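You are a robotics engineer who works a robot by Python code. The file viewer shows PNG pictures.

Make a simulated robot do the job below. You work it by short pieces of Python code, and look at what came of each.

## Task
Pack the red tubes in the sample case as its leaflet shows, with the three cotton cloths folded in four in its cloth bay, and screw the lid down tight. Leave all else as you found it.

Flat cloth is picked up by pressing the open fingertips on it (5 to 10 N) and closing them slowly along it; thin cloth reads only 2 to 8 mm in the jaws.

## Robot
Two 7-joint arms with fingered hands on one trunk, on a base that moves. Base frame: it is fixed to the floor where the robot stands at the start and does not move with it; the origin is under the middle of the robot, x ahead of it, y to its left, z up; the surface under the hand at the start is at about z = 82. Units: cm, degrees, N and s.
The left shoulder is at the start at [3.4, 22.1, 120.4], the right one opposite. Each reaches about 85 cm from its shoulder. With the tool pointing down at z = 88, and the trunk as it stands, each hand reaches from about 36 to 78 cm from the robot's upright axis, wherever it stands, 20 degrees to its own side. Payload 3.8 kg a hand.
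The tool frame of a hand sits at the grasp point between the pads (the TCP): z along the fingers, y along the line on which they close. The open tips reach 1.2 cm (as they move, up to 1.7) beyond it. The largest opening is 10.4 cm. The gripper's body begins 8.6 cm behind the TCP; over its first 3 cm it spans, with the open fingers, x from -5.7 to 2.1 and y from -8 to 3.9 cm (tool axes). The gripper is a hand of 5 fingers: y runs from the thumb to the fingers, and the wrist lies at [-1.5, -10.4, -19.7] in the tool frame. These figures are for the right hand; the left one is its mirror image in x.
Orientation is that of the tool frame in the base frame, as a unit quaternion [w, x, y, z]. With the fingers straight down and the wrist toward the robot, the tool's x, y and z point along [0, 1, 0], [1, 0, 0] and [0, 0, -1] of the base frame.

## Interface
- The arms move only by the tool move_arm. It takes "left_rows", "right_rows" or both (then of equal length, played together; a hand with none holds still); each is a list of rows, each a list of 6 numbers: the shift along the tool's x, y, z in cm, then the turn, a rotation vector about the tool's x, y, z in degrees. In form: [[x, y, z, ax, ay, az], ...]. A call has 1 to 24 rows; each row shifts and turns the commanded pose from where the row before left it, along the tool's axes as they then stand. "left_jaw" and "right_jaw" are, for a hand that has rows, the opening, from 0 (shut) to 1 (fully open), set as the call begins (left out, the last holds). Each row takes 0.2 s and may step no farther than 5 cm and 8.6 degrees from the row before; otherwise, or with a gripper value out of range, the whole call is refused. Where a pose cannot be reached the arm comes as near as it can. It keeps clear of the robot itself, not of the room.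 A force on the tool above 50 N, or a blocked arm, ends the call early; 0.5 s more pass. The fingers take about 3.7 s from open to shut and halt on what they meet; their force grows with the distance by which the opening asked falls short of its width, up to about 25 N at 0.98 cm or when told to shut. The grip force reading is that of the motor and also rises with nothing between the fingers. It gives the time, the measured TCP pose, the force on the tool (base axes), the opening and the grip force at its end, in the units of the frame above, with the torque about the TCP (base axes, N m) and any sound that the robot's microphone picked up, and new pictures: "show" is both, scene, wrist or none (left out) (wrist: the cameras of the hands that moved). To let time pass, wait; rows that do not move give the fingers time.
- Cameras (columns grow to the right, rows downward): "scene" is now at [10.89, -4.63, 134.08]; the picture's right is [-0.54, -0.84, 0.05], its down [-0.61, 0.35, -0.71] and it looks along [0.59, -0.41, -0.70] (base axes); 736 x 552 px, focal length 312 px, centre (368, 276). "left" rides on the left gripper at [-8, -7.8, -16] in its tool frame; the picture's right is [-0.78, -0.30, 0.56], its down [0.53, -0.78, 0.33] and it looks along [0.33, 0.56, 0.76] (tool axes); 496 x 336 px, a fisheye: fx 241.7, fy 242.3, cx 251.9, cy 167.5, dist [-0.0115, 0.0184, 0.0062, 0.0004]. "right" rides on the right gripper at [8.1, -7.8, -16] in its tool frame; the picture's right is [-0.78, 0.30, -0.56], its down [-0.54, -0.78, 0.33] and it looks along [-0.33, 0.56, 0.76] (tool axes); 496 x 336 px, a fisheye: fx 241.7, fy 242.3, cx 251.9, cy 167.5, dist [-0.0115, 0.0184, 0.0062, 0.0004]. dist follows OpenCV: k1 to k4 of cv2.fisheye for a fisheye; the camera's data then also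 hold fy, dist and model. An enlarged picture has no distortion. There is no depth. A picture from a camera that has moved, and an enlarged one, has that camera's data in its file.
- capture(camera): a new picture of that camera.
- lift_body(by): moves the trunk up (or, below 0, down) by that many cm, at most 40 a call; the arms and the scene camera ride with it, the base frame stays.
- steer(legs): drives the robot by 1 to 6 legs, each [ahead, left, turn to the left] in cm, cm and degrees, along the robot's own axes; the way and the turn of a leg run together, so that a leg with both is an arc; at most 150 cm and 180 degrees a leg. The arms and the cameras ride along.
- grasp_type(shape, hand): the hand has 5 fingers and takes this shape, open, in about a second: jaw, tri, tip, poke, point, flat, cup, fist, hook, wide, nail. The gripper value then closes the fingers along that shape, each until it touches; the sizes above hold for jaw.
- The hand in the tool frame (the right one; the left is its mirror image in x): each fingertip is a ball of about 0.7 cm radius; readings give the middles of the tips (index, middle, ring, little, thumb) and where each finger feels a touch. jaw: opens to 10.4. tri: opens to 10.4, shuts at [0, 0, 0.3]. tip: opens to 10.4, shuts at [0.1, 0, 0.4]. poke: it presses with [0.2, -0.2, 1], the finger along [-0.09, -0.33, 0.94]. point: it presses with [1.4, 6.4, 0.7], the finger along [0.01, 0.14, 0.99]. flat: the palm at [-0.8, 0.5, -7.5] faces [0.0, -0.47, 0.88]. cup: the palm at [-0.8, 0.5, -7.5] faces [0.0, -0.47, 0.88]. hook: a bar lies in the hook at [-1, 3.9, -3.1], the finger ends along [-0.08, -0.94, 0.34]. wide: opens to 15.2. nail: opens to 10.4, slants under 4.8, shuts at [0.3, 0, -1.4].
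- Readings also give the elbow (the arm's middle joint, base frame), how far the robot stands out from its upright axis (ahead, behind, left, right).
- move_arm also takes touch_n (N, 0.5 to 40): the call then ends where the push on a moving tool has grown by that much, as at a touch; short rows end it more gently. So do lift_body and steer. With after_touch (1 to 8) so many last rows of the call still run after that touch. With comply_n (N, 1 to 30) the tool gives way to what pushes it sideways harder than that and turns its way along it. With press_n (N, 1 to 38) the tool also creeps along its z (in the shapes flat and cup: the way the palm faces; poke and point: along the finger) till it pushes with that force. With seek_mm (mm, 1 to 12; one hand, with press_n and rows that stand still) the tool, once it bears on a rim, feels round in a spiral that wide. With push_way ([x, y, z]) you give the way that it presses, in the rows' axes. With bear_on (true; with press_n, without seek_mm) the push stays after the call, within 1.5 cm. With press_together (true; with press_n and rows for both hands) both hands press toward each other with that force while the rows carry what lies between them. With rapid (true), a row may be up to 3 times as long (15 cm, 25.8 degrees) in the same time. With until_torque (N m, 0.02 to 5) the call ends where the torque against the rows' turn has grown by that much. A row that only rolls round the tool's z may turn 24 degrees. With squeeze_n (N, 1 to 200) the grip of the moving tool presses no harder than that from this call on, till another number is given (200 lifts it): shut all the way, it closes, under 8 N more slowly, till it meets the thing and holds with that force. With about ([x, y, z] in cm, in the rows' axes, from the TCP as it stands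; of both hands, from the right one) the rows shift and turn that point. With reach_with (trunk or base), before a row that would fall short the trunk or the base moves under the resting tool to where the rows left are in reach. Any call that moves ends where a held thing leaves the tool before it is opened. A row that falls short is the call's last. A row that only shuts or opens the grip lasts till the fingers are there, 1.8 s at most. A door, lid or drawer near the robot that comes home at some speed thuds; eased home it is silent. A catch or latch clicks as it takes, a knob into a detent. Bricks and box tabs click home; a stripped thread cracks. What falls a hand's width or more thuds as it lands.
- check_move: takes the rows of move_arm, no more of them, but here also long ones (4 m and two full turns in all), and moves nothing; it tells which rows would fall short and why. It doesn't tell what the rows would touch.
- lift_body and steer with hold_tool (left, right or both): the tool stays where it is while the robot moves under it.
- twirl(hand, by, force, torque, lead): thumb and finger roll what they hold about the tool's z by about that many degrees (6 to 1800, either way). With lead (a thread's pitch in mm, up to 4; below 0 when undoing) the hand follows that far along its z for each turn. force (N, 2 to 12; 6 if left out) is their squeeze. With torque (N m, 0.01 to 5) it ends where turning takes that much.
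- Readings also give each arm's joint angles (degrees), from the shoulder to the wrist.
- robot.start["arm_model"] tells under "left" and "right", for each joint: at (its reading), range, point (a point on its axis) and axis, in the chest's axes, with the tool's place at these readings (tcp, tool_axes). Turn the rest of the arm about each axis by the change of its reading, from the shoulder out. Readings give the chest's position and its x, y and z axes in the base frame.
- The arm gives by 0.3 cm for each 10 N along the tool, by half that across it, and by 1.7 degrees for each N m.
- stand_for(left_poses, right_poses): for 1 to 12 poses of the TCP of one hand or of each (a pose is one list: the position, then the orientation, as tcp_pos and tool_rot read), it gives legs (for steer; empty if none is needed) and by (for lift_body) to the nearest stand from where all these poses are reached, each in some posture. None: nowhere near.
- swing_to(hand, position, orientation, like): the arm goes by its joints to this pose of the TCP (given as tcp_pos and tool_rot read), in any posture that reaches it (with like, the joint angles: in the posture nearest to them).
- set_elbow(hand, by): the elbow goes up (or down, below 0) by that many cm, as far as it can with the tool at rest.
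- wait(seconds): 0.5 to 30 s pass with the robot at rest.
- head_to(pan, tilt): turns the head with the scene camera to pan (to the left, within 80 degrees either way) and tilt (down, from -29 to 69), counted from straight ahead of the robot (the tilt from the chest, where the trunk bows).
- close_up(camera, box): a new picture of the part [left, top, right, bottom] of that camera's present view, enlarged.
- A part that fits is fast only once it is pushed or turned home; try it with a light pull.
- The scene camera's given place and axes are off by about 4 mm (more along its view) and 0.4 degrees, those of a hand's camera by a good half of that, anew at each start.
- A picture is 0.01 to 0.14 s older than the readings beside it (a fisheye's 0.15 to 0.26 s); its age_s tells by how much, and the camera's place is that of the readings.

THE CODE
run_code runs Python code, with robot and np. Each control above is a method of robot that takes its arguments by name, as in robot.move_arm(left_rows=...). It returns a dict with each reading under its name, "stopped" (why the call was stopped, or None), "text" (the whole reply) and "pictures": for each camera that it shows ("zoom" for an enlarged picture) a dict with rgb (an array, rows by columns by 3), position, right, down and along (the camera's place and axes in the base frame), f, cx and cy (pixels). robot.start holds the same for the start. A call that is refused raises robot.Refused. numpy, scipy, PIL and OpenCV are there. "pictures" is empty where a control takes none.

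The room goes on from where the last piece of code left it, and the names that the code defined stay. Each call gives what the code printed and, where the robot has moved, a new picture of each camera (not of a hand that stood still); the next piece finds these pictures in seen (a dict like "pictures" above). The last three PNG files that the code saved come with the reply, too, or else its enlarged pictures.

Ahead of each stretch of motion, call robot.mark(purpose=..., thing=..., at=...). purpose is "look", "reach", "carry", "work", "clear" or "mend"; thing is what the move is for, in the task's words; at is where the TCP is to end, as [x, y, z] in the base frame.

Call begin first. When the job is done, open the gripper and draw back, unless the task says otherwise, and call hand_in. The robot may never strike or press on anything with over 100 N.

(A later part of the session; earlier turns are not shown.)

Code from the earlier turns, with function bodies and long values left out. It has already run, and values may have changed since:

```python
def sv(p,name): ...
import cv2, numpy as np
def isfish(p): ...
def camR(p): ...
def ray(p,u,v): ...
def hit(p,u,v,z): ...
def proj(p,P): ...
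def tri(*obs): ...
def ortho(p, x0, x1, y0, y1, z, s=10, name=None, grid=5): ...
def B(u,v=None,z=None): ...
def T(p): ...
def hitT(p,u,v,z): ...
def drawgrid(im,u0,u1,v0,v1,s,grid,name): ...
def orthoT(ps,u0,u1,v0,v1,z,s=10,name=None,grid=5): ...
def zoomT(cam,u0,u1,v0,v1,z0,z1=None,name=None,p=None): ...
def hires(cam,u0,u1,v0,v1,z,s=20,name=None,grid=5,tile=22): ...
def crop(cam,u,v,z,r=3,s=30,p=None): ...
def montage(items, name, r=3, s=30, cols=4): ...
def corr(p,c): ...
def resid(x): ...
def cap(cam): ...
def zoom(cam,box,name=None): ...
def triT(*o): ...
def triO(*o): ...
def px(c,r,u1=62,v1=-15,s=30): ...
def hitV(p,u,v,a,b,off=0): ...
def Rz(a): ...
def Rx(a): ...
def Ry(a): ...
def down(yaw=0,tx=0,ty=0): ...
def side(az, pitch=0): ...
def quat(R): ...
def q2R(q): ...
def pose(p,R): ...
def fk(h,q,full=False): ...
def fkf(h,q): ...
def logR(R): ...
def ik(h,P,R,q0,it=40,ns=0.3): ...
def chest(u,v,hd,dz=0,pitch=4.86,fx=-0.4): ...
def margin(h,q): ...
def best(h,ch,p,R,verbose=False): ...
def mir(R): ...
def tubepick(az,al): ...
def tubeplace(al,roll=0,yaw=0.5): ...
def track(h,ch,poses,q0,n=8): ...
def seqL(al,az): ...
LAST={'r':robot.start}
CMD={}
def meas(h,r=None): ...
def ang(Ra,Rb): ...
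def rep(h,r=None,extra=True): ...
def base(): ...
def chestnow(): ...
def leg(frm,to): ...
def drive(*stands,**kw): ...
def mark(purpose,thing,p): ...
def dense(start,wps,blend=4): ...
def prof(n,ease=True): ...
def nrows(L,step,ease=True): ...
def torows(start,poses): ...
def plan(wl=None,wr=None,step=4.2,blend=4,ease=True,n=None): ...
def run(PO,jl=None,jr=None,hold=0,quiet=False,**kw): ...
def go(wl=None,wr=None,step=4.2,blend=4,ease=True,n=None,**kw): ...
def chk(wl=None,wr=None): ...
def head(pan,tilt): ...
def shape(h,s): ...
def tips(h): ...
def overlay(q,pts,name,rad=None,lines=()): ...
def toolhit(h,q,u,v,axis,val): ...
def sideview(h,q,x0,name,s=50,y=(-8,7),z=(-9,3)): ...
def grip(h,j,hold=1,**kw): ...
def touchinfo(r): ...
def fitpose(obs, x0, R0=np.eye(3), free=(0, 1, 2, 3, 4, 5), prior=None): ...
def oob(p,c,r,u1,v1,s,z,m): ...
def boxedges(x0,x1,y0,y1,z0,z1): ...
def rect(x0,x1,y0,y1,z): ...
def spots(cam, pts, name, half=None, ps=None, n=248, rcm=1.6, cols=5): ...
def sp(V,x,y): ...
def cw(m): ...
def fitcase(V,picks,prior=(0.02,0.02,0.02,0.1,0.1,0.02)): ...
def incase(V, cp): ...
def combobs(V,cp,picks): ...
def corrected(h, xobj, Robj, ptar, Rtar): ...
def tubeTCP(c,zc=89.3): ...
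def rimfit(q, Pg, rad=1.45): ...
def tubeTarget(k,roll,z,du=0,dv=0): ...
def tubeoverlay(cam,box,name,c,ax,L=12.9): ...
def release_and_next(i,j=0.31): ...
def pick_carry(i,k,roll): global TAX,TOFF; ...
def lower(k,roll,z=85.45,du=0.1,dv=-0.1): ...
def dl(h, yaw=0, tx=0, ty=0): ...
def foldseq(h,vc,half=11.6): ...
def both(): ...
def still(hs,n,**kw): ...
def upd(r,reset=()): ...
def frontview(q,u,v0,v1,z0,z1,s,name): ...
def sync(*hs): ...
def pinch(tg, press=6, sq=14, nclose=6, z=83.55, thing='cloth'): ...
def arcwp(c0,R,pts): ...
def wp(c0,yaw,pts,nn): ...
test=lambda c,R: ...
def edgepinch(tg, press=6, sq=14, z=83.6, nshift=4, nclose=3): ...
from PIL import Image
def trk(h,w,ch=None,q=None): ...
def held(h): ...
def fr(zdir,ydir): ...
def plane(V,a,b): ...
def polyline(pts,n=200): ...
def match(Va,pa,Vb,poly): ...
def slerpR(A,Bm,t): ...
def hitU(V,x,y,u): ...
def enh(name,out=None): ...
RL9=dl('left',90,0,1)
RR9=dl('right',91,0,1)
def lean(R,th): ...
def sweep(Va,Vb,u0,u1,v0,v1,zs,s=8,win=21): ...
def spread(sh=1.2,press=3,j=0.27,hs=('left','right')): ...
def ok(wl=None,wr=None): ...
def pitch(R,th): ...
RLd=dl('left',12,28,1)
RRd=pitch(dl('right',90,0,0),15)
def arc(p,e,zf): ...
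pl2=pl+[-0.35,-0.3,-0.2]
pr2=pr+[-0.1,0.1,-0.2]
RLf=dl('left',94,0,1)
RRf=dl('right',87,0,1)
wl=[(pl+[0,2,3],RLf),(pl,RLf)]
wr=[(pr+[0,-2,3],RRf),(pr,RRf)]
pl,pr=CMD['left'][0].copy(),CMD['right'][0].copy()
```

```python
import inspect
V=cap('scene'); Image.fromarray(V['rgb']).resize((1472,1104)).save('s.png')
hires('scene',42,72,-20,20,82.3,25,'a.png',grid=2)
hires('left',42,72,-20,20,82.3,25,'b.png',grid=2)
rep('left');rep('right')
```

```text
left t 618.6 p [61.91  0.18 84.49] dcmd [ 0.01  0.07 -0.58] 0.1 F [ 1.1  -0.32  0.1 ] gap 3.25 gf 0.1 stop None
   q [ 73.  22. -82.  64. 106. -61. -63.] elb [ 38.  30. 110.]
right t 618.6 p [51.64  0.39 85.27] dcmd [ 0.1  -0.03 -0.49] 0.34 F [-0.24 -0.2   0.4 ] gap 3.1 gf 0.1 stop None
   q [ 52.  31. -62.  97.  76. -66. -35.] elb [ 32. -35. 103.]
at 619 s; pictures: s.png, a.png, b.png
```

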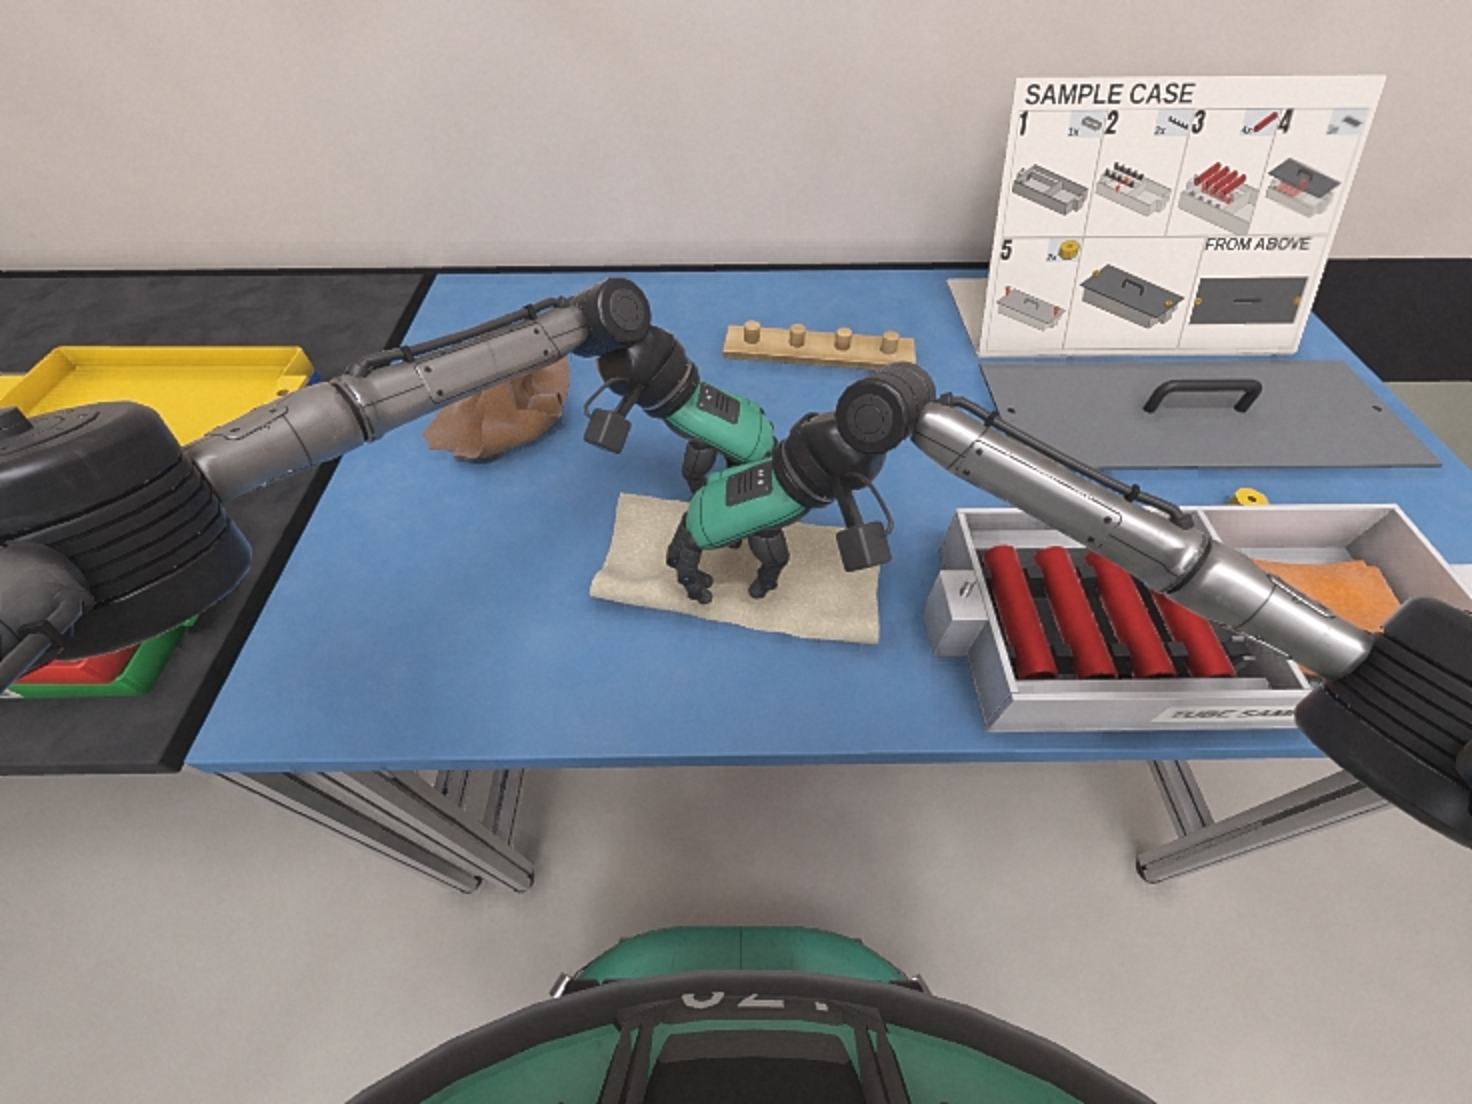

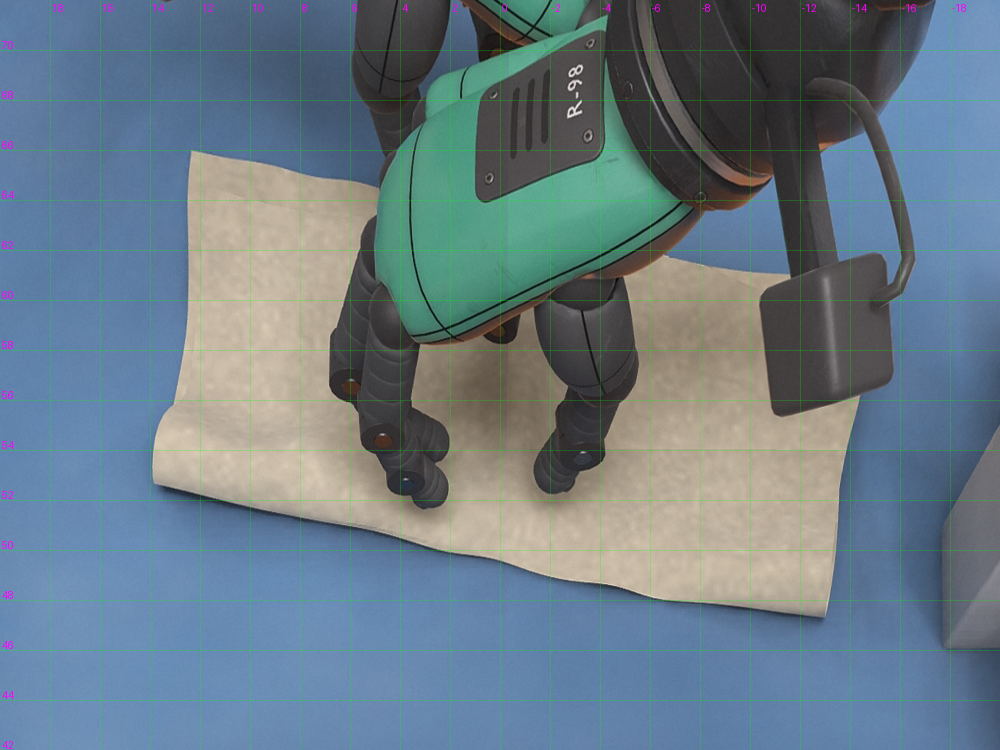

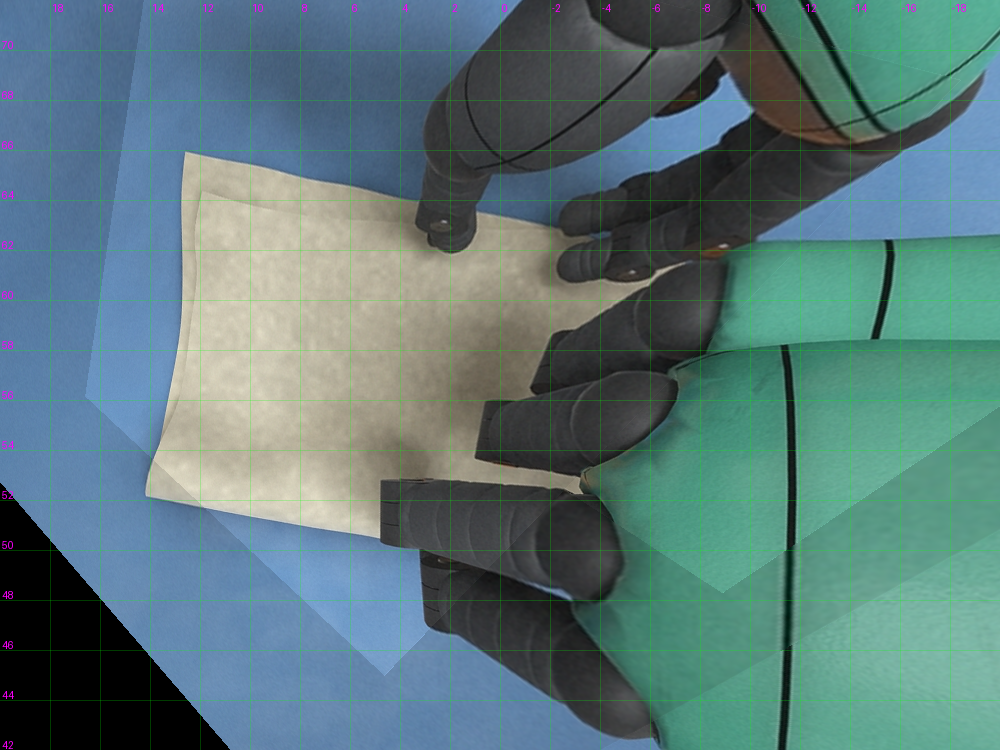

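```python
hires('left',56,68,-10,14,82.3,40,'a.png',grid=2,tile=12); enh('a.png','a2.png')
hires('right',42,72,-20,20,82.3,25,'b.png',grid=2); 
hires('right',56,68,-16,8,82.3,40,'c.png',grid=2,tile=12); enh('c.png','c2.png')
Image.open('b.png').save('b2.png'); Image.open('a2.png').save('a3.png'); Image.open('c2.png').save('c3.png')
```

```text
at 619 s; pictures: b2.png, a3.png, c3.png
```

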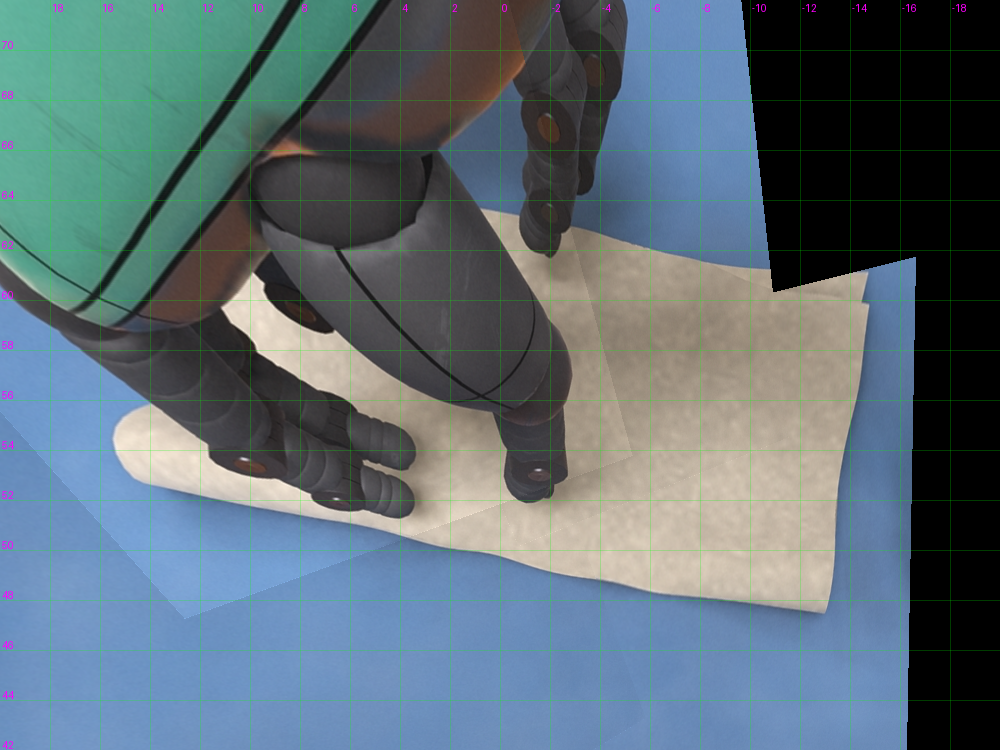

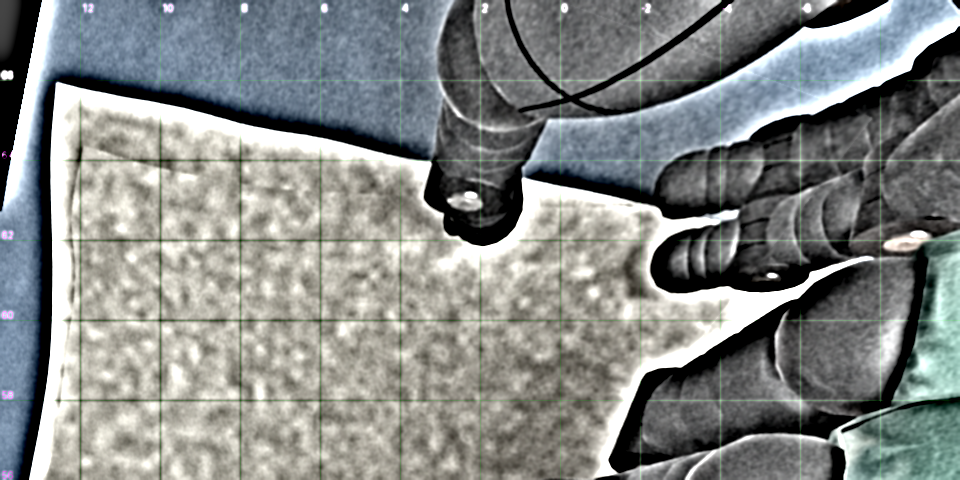

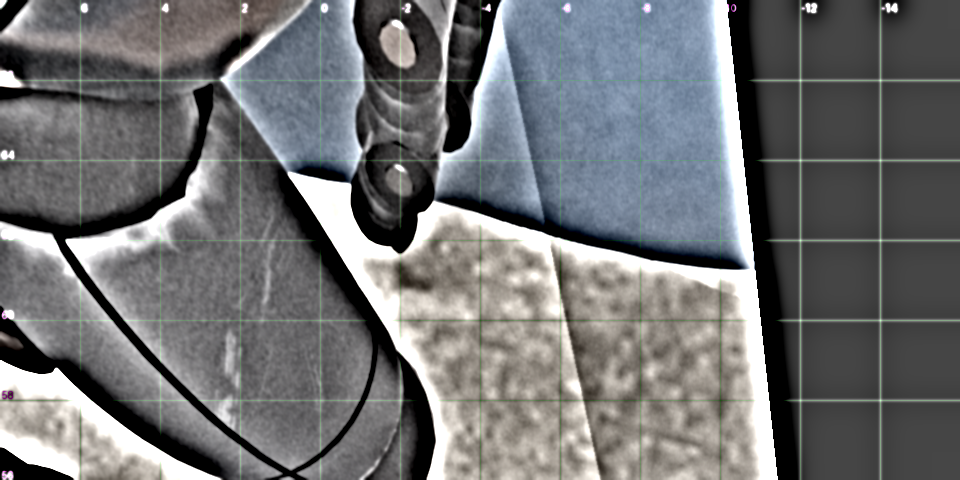

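```python
for h in ('left','right'): print(h,np.array(LAST['r'][h+'_fingertips'])[[0,1,4]].tolist())
RLf=dl('left',98,0,1); RRf=dl('right',82,0,1)
wl=[([61.5,-0.8,85.0],RLf)]; wr=[([51.5,0.4,85.6],RRf)]
if ok(wl,wr):
    mark('mend','cream cloth',[61.5,-0.8,83.6])
    r=go(wl,wr,n=4,hold=3,jl=0.62,jr=0.62)
    for h in ('left','right'): print(h,np.array(r[h+'_fingertips']).tolist()); print(tips(h)[[0,1,4]].round(2).tolist())
print(r['text'])
```

```text
left [[-0.84, 2.29, 0.4], [0.98, 2.33, 0.39], [-0.07, -2.26, 0.29]]
right [[0.95, 2.25, 0.42], [-0.95, 2.31, 0.43], [-0.05, -2.4, 0.32]]
left t 620.1 p [61.52 -0.74 84.45] dcmd [ 0.02  0.06 -0.55] 0.15 F [ 0.65 -0.28  0.6 ] gap 6.22 gf 0.1 stop None
   q [ 73.  19. -82.  61. 106. -64. -67.] elb [ 39.  29. 110.]
right t 620.1 p [51.52  0.33 85.09] dcmd [ 0.02 -0.07 -0.51] 0.18 F [-0.32 -0.02  0.4 ] gap 6.45 gf 0.1 stop None
   q [ 50.  32. -62. 100.  72. -64. -29.] elb [ 31. -36. 103.]
left [[-0.88, 3.86, 0.43], [0.9, 3.88, 0.42], [2.5, -0.72, -5.64], [3.72, -0.78, -6.22], [-0.01, -3.93, 0.31]]
[[60.1, -4.43, 84.03], [61.86, -4.7, 84.01], [62.06, 3.16, 84.14]]
right [[0.92, 3.93, 0.4], [-0.94, 3.94, 0.34], [-2.48, -0.77, -5.52], [-3.71, -0.93, -6.19], [0.01, -3.97, 0.28]]
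[[51.15, 4.35, 84.7], [52.99, 4.1, 84.73], [50.96, -3.6, 84.82]]
time_s: 620.1
left_tcp_pos: [56.85, -23.53, 84.45]
left_tool_rot: [-0.003, 0.966, -0.258, -0.009]
left_force: [0.5, -0.5, 0.6]
left_mean force: [0.46, -0.5, 0.34]
left_moment: [0.08, 0.03, -0.04]
left_finger_gap: 6.22
left_finger_force: 0.1
left_shape: tri
left_fingertips: [[-0.88, 3.86, 0.43], [0.9, 3.88, 0.42], [2.5, -0.72, -5.64], [3.72, -0.78, -6.22], [-0.01, -3.93, 0.31]]
left_joint angles: [73.3, 19.3, -81.5, 60.7, 106.2, -64.1, -67.0]
left_elbow: [46.6, 12.1, 110.18]
right_tcp_pos: [47.96, -18.83, 85.09]
right_tool_rot: [-0.01, 0.257, 0.966, 0.002]
right_force: [-0.3, 0.1, 0.4]
right_mean force: [-0.45, 0.11, 0.42]
right_moment: [-0.06, -0.05, 0.0]
right_finger_gap: 6.45
right_finger_force: 0.1
right_shape: tri
right_fingertips: [[0.92, 3.93, 0.4], [-0.94, 3.94, 0.34], [-2.48, -0.77, -5.52], [-3.71, -0.93, -6.19], [0.01, -3.97, 0.28]]
right_joint angles: [50.3, 32.4, -61.6, 99.7, 72.3, -63.8, -29.2]
right_elbow: [15.89, -45.09, 102.99]
left joints allow a turn about the tool's z of: [30.0, -90.0]
right joints allow a turn about the tool's z of: [120.0, -80.0]
trunk travel left (down, up): [-27.8, 17.9]
robot x, y, heading: [7.91, -3.47, -22.0]
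stands out: [62.0, 36.0, 36.0, 43.0]
chest position: [7.37, -3.34, 120.63]
chest axes: [[0.924, -0.3728, -0.0854], [0.3742, 0.9274, -0.0001], [0.0793, -0.0319, 0.9963]]
head pan, tilt: [0.0, 48.0]
at 620 s; pictures: scene, right, left
```

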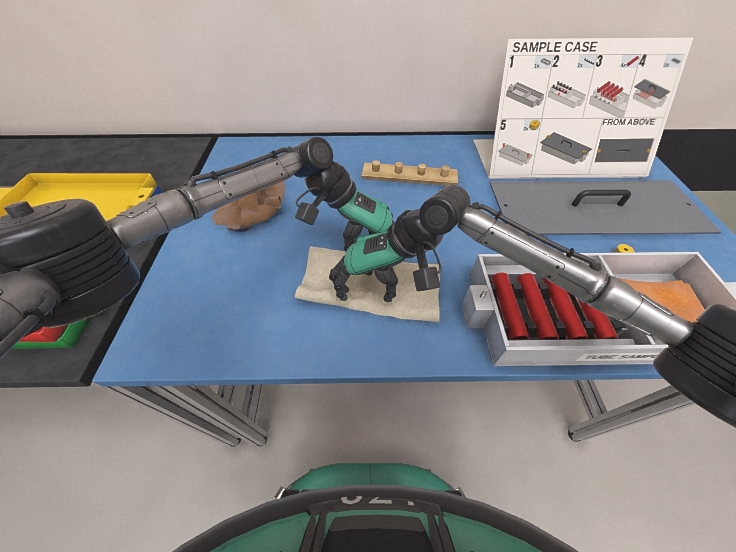

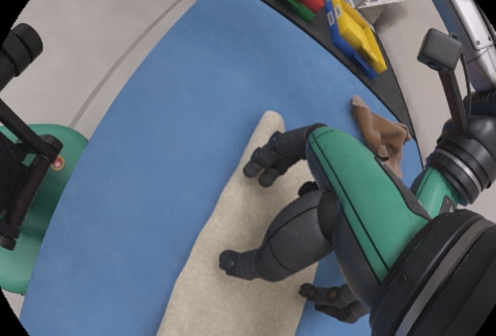

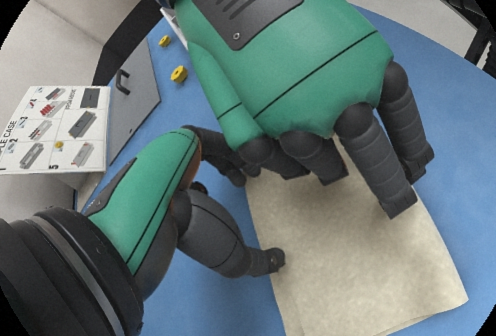

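```python
mark('reach','cream cloth',[61.5,-0.8,83.3])
hs=['left','right']
go([([61.5,-0.8,84.1],RLf)],[([51.5,0.4,84.1],RRf)],step=2.0,quiet=True)
r=still(hs,4,press_n=8)
for h in hs: print(h,np.array(r[h+'_fingertips'])[[0,1,4]].tolist(),[ (k,v) for k,v in r.items() if k.startswith(h) and 'touch' in k])
r=still(hs,5,jl=0.3,jr=0.3,press_n=8,squeeze_n=14)
for h in hs: print(h,np.array(r[h+'_fingertips'])[[0,1,4]].tolist(),[ (k,v) for k,v in r.items() if k.startswith(h) and 'touch' in k])
hires('scene',42,72,-20,20,82.3,25,'a.png',grid=2)
hires('left',42,72,-20,20,82.3,25,'b.png',grid=2)
```

```text
left t 622.0 p [61.5  -0.8  83.22] dcmd [0. 0. 0.] 0.0 F [0.15 1.24 8.5 ] gap 6.35 gf 0.1 stop None
   q [ 72.  18. -81.  59. 106. -63. -69.] elb [ 39.  28. 110.]
right t 622.0 p [51.51  0.41 83.07] dcmd [0. 0. 0.] 0.0 F [-0.15 -1.24  8.5 ] gap 6.47 gf 0.0 stop None
   q [ 49.  32. -62.  98.  71. -62. -31.] elb [ 31. -36. 102.]
left [[-0.88, 3.86, 0.43], [0.97, 3.9, 0.36], [-0.02, -4.14, 0.28]] []
right [[0.92, 3.93, 0.4], [-0.94, 3.94, 0.34], [-0.03, -4.13, 0.28]] []
left t 624.3 p [61.47 -0.83 83.17] dcmd [0. 0. 0.] 0.0 F [ 1.13 -1.49  9.3 ] gap 2.02 gf 0.8 stop None
   q [ 72.  18. -81.  59. 106. -63. -69.] elb [ 39.  28. 110.]
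right t 624.3 p [51.53  0.52 83.02] dcmd [0. 0. 0.] 0.0 F [ 0.89  1.   10.1 ] gap 1.85 gf 0.5 stop None
   q [ 49.  32. -62.  97.  72. -62. -31.] elb [ 31. -36. 102.]
left [[-0.95, 1.41, 0.32], [0.86, 1.31, 0.25], [-0.03, -1.47, 0.21]] []
right [[0.84, 1.17, 0.27], [-0.93, 1.2, 0.29], [0.01, -1.53, 0.18]] []
at 624 s; pictures: scene, right, left, a.png, b.png
```

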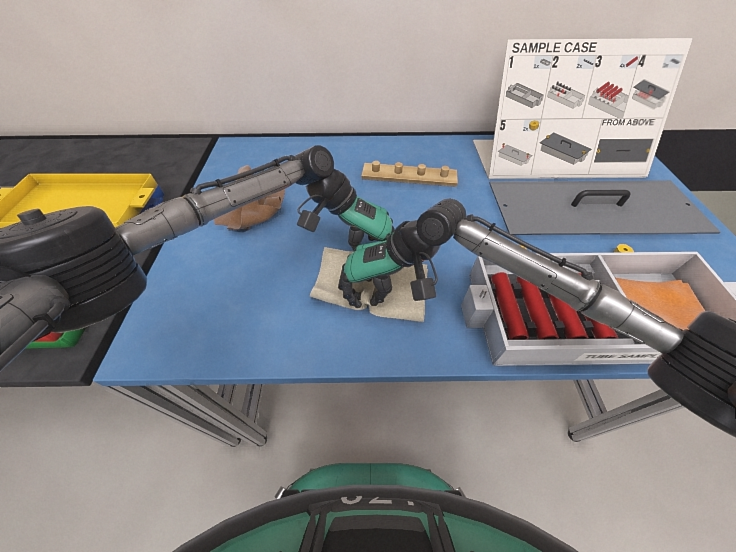

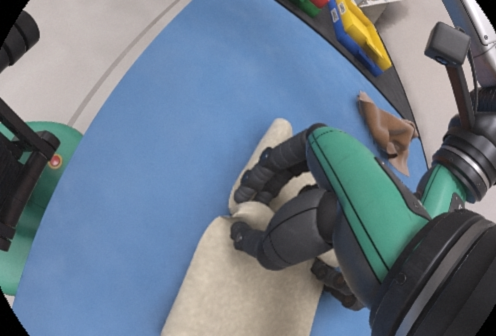

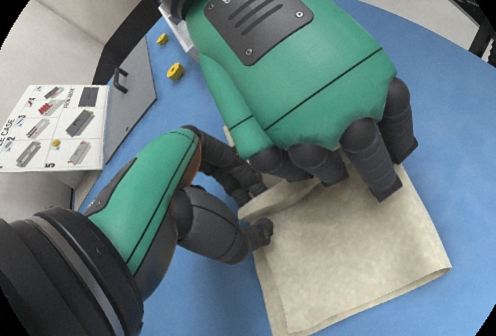

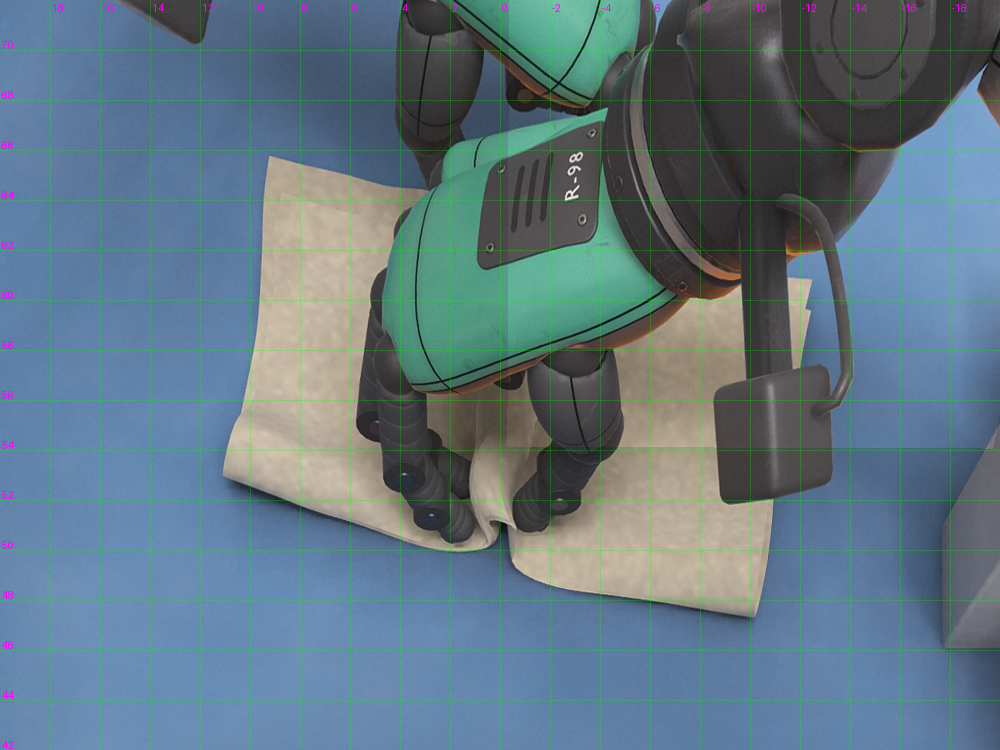

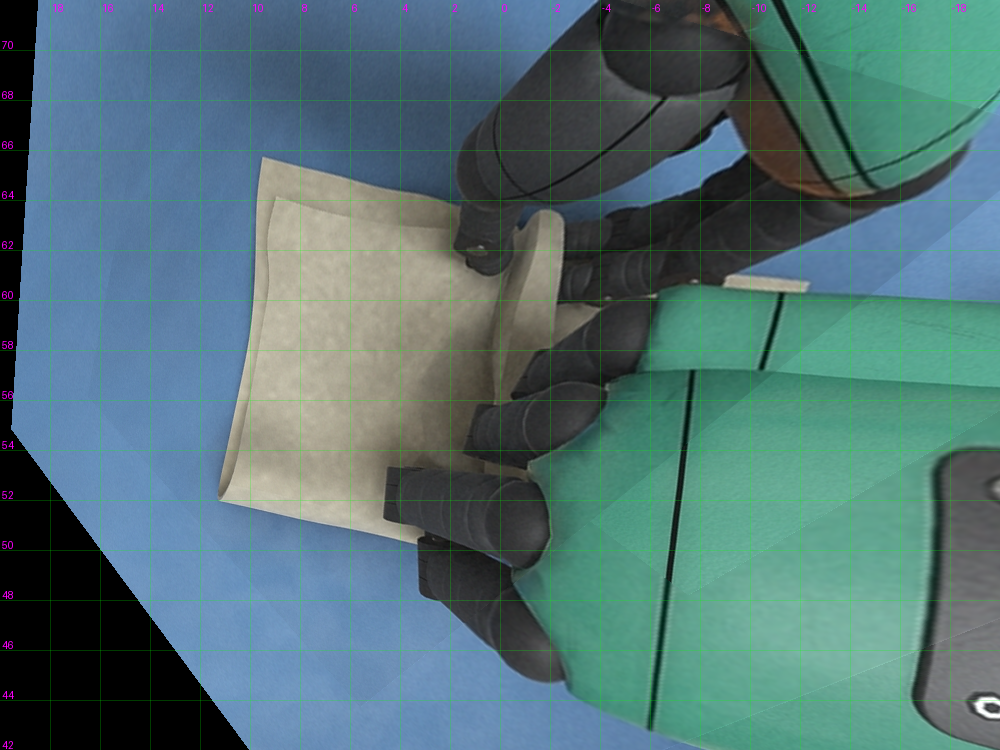

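```python
r=still(hs,3,jl=0,jr=0,press_n=6,squeeze_n=14)
for h in hs: print(h,held(h),np.array(r[h+'_fingertips'])[[0,1,4]].tolist())
zoomT('left',56,66,-6,6,82,86,'a.png'); zoomT('scene',46,56,-7,7,82,86,'b.png')
print(RL9.round(2),RR9.round(2))
```

```text
left t 625.6 p [61.39 -0.82 83.19] dcmd [0. 0. 0.] 0.0 F [0.09 0.04 6.9 ] gap 1.1 gf 14.1 stop None
   q [ 72.  18. -81.  59. 106. -64. -68.] elb [ 39.  28. 110.]
right t 625.6 p [51.52  0.44 82.99] dcmd [0. 0. 0.] 0.0 F [ 0.72 -1.    5.  ] gap 0.97 gf 14.2 stop None
   q [ 49.  32. -62.  97.  72. -62. -31.] elb [ 31. -36. 102.]
left 1.74 [[-0.8, 1.13, 0.32], [0.83, 0.89, 0.21], [-0.09, -0.73, 0.06]]
right 1.73 [[0.76, 0.62, 0.32], [-0.83, 0.65, 0.11], [0.02, -1.09, 0.14]]
[[ 1.    0.   -0.02]
 [ 0.   -1.   -0.  ]
 [-0.02  0.   -1.  ]] [[-1.   -0.02 -0.02]
 [-0.02  1.   -0.  ]
 [ 0.02  0.   -1.  ]]
at 626 s; pictures: scene, right, left, a.png, b.png
```

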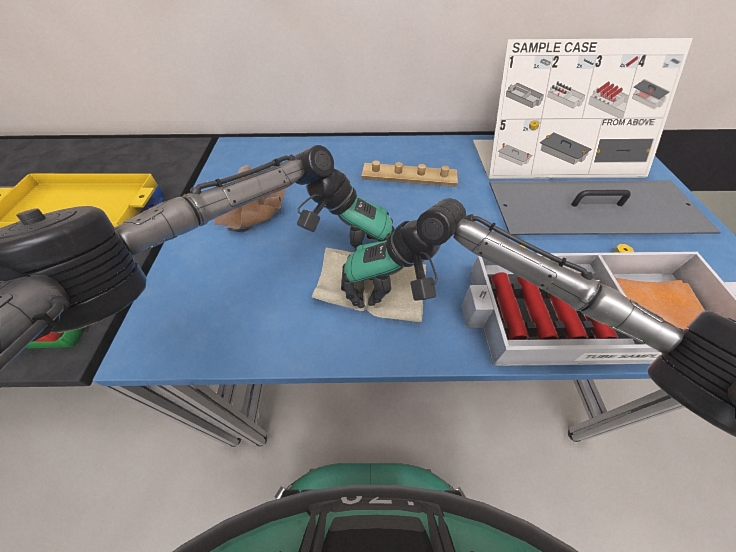

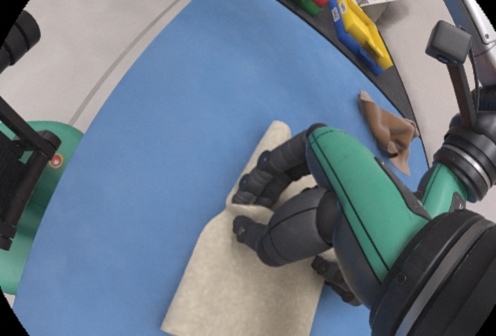

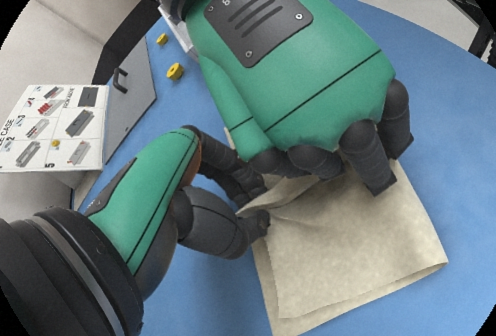

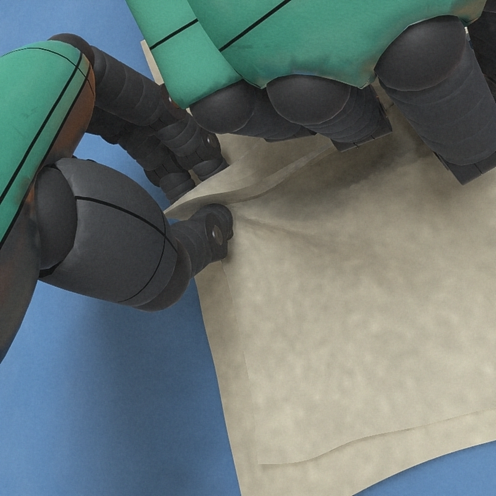

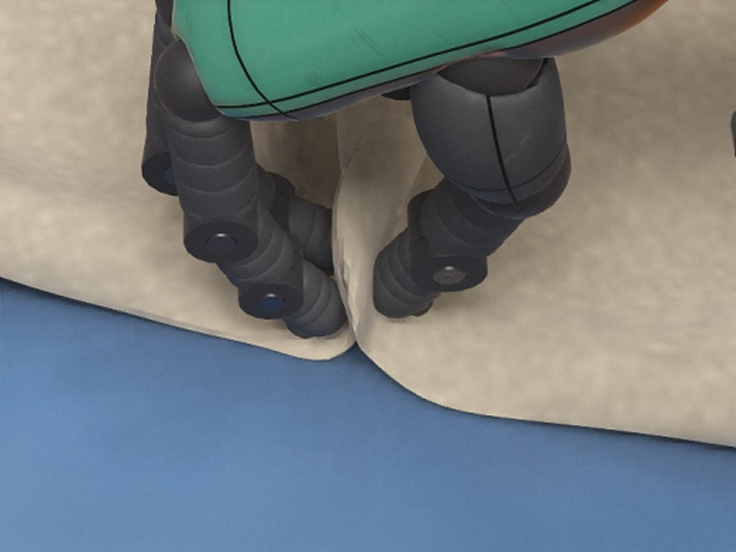

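```python
for h in hs: CMD[h]=(CMD[h][0]-[0,0,0.2],CMD[h][1])
wl=[([61.35,-0.8,89],RLf),([61.0,1.0,97],slerpR(RLf,RL9,0.6)),([60.5,4.5,105],RL9)]
wr=[([51.55,0.45,88.9],RRf),([51.15,1.5,96.9],slerpR(RRf,RR9,0.6)),([50.7,4.5,104.9],RR9)]
if ok(wl,wr):
    mark('carry','cream cloth',[60.5,4.5,105])
    r=go(wl,wr,step=2.2,hold=2)
    print(held('left'),held('right'))
    zoomT('scene',46,66,-8,16,90,108,'a.png')
```

```text
left t 628.9 p [ 60.6    4.56 104.79] dcmd [ 0.1   0.06 -0.21] 0.31 F [-0.54 -0.54  0.2 ] gap 0.75 gf 14.2 stop None
   q [ 89.  35. -75.  82. 110. -75. -45.] elb [ 38.  36. 118.]
right t 628.9 p [ 50.83   4.48 104.72] dcmd [ 0.13 -0.02 -0.18] 0.52 F [ 0.45 -0.58  0.2 ] gap 0.28 gf 13.9 stop None
   q [ 70.  22. -54. 100.  85. -84. -22.] elb [ 38. -31. 110.]
1.66 1.63
at 629 s; pictures: scene, right, left, a.png
```

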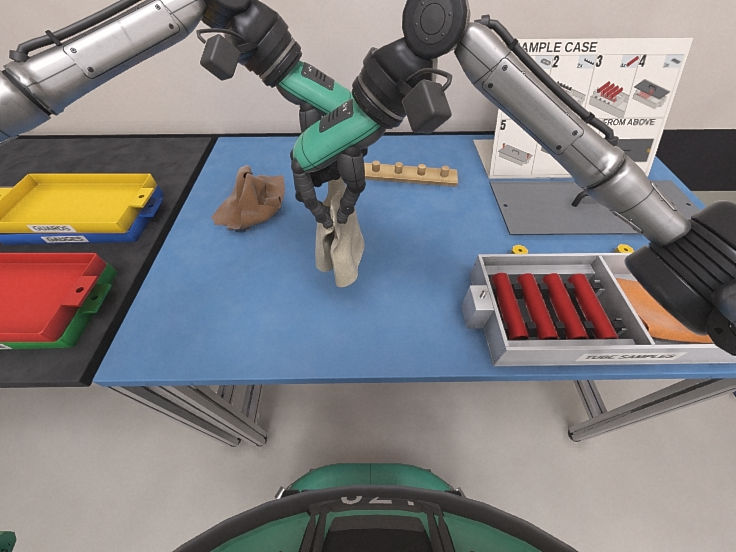

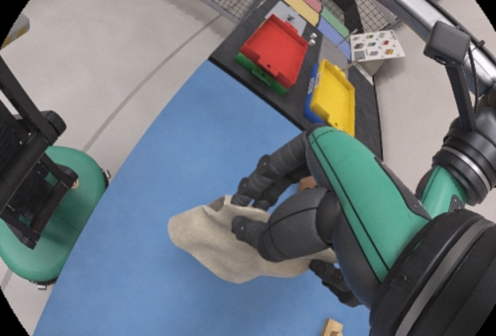

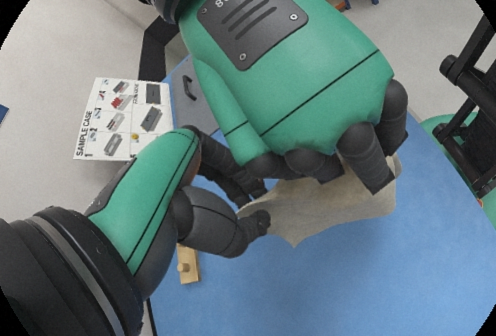

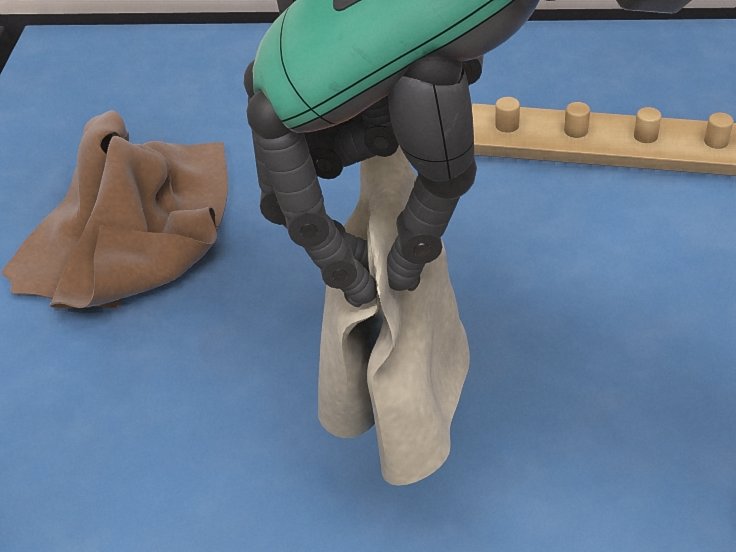

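```python
Vs=zoomT('scene',44,66,-4,12,90,106,'a.png'); Vr=zoom('right',[150,170,330,310],'b.png'); Vl=zoom('left',[230,130,420,280],'c.png')
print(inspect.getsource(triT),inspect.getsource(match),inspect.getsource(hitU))
```

```text
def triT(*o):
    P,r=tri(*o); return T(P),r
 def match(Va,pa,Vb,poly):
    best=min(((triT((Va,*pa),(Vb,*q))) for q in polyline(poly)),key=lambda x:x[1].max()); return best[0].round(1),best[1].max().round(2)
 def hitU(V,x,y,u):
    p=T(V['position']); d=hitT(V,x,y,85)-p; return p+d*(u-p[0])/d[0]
at 630 s; pictures: a.png, b.png, c.png
```

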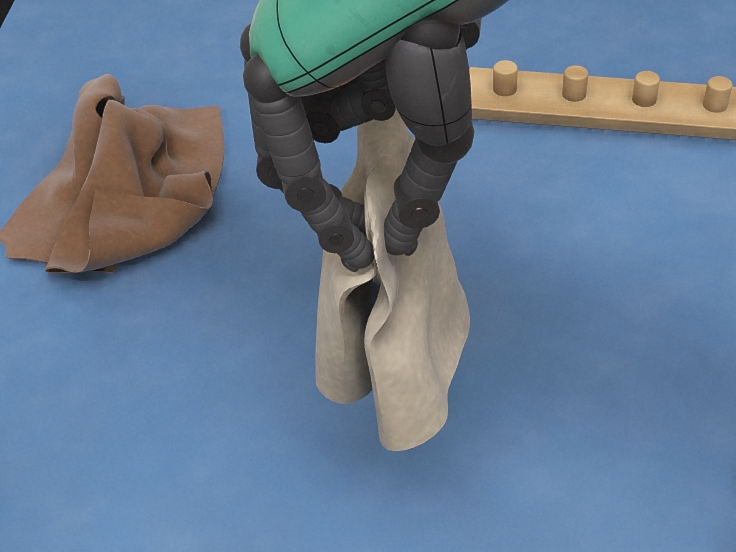

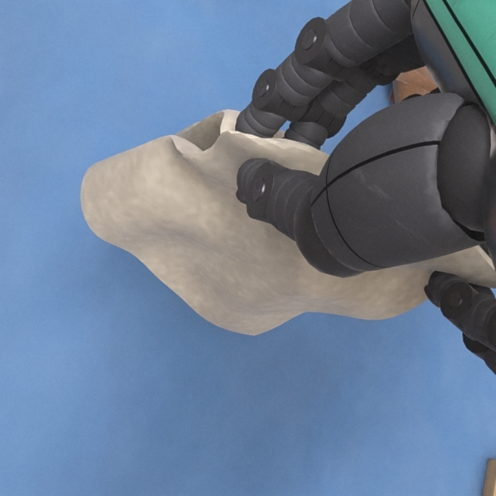

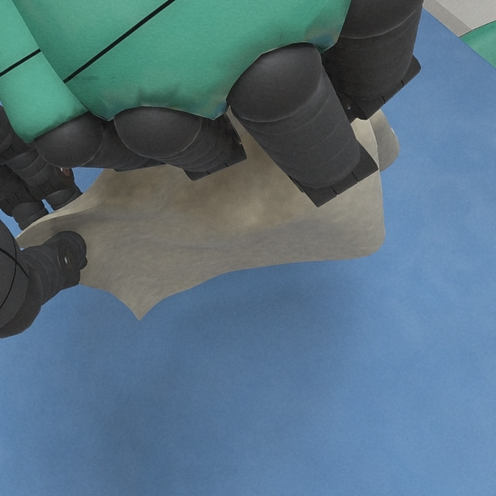

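```python
print('R near',match(Vs,(395,449),Vr,[(88,170),(81,195),(86,220),(100,238)]))
print('R far',match(Vr,(255,335),Vs,[(447,390),(460,360),(470,320),(462,290)]))
print('L near',match(Vl,(383,245),Vs,[(316,380),(325,398),(345,404),(370,392)]))
for z in (92,93,94,95): print(z,hitT(Vl,139,320,z).round(1),hitT(Vl,383,250,z).round(1),hitT(Vs,395,449,z).round(1),hitT(Vr,255,335,z).round(1))
```

```text
R near (array([47.3,  4. , 93.7]), np.float64(0.0))
R far (array([59. ,  0.9, 92.8]), np.float64(0.0))
L near (array([50.4,  8.2, 95.2]), np.float64(0.2))
92 [63.5  6.  92. ] [50.2  8.1 92. ] [48.5  4.2 92. ] [59.5  1.  92. ]
93 [63.1  6.2 93. ] [50.3  8.3 93. ] [47.8  4.1 93. ] [59.   0.9 93. ]
94 [62.7  6.5 94. ] [50.4  8.4 94. ] [47.1  4.  94. ] [58.4  0.7 94. ]
95 [62.4  6.7 95. ] [50.5  8.6 95. ] [46.4  3.9 95. ] [57.8  0.6 95. ]
at 630 s; pictures: none, as the robot has not moved
```

```python
mark('carry','cream cloth',[54.55,-37,104.8])
r=drive((2.6,-41.8,0.0))
rep('left');rep('right'); print(held('left'),held('right'))
zoomT('scene',38,60,-66,-26,84,104,'a.png')
```

```text
base [  2.46 -41.77   0.5 ] stop None
left t 633.3 p [ 54.5  -36.57 104.78] dcmd [0. 0. 0.] 0.0 F [-0.43 -0.28  0.3 ] gap 0.75 gf 13.7 stop None
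   q [ 89.  35. -75.  82. 110. -75. -45.] elb [ 31.  -5. 118.]
right t 633.3 p [ 44.78 -36.67 104.74] dcmd [0. 0. 0.] 0.0 F [ 0.19 -0.46  0.6 ] gap 0.28 gf 13.8 stop None
   q [ 70.  22. -54. 100.  85. -84. -22.] elb [ 32. -73. 110.]
1.66 1.63
at 634 s; pictures: scene, right, left, a.png
```

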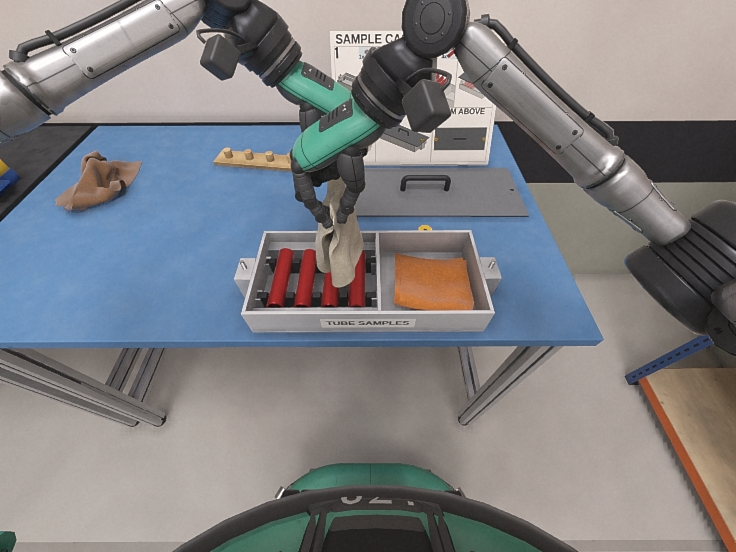

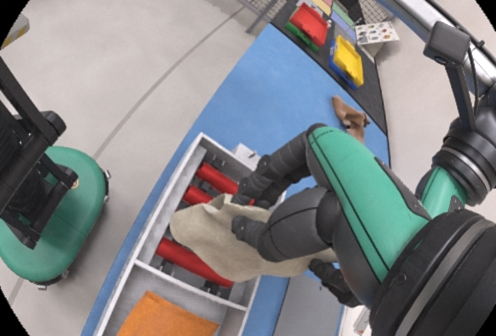

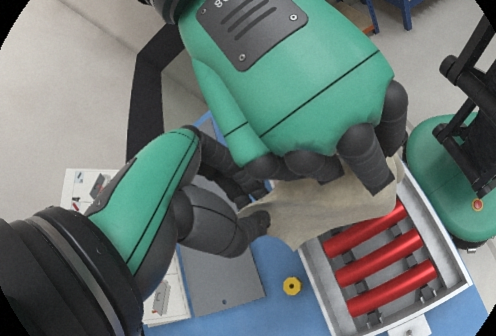

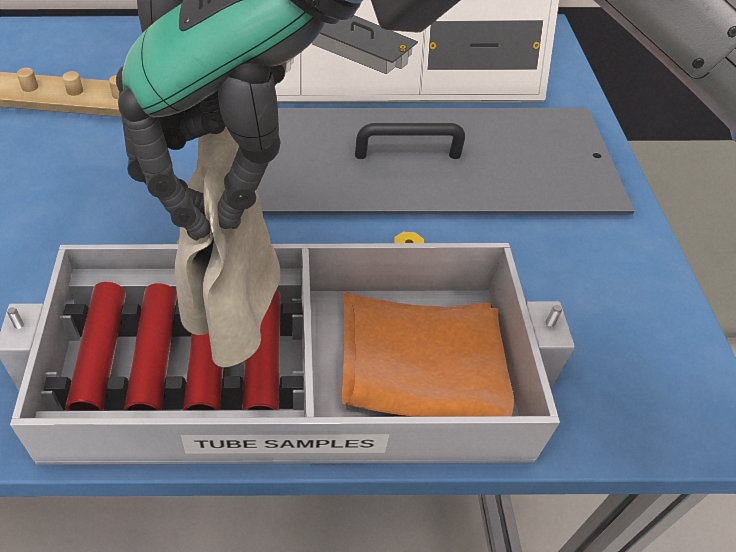

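```python
V=cap('scene')
Z=zoomT('scene',38,60,-66,-26,84,104)
print([hitT(Z,*q,88.5).round(1) for q in [(307,248),(310,417),(505,248),(553,417)]])
uL,uR=54.5,44.75
path=[(-36.8,100.8,6),(-38.3,98.2,14),(-43,96.5,22),(-48,94.6,24),(-52,92.3,24)]
wl=[([uL,v,z],lean(RL9,th)) for v,z,th in path]; wr=[([uR,v,z],lean(RR9,th)) for v,z,th in path]
wl2=[([uL,-56.3,89.4],lean(RL9,13))]; wr2=[([uR,-56.3,89.4],lean(RR9,22))]
if ok(wl+wl2,wr+wr2):
    mark('carry','cream cloth',[uL,-56.3,89.4])
    r=go(wl,wr,step=1.8,hold=1)
    print(held('left'),held('right'))
    zoomT('scene',38,60,-66,-36,84,96,'a.png')
```

```text
[array([ 58. , -43.3,  88.5]), array([ 40.2, -43.3,  88.5]), array([ 58.1, -61.4,  88.5]), array([ 40.3, -61.6,  88.5])]
left t 637.9 p [ 54.52 -52.11  92.29] dcmd [ 0.02 -0.11 -0.01] 0.13 F [ 0.48 -0.13  0.6 ] gap 0.75 gf 13.6 stop None
   q [ 88.  -6. -89.  47.  92. -77. -37.] elb [ 34. -26. 117.]
right t 637.9 p [ 44.78 -52.16  92.29] dcmd [ 0.03 -0.16 -0.01] 0.09 F [ 0.13 -1.13  1.  ] gap 0.28 gf 13.9 stop None
   q [ 32.  49. -34. 103. 109. -68. -66.] elb [ 18. -85. 103.]
1.73 1.63
at 638 s; pictures: scene, right, left, a.png
```

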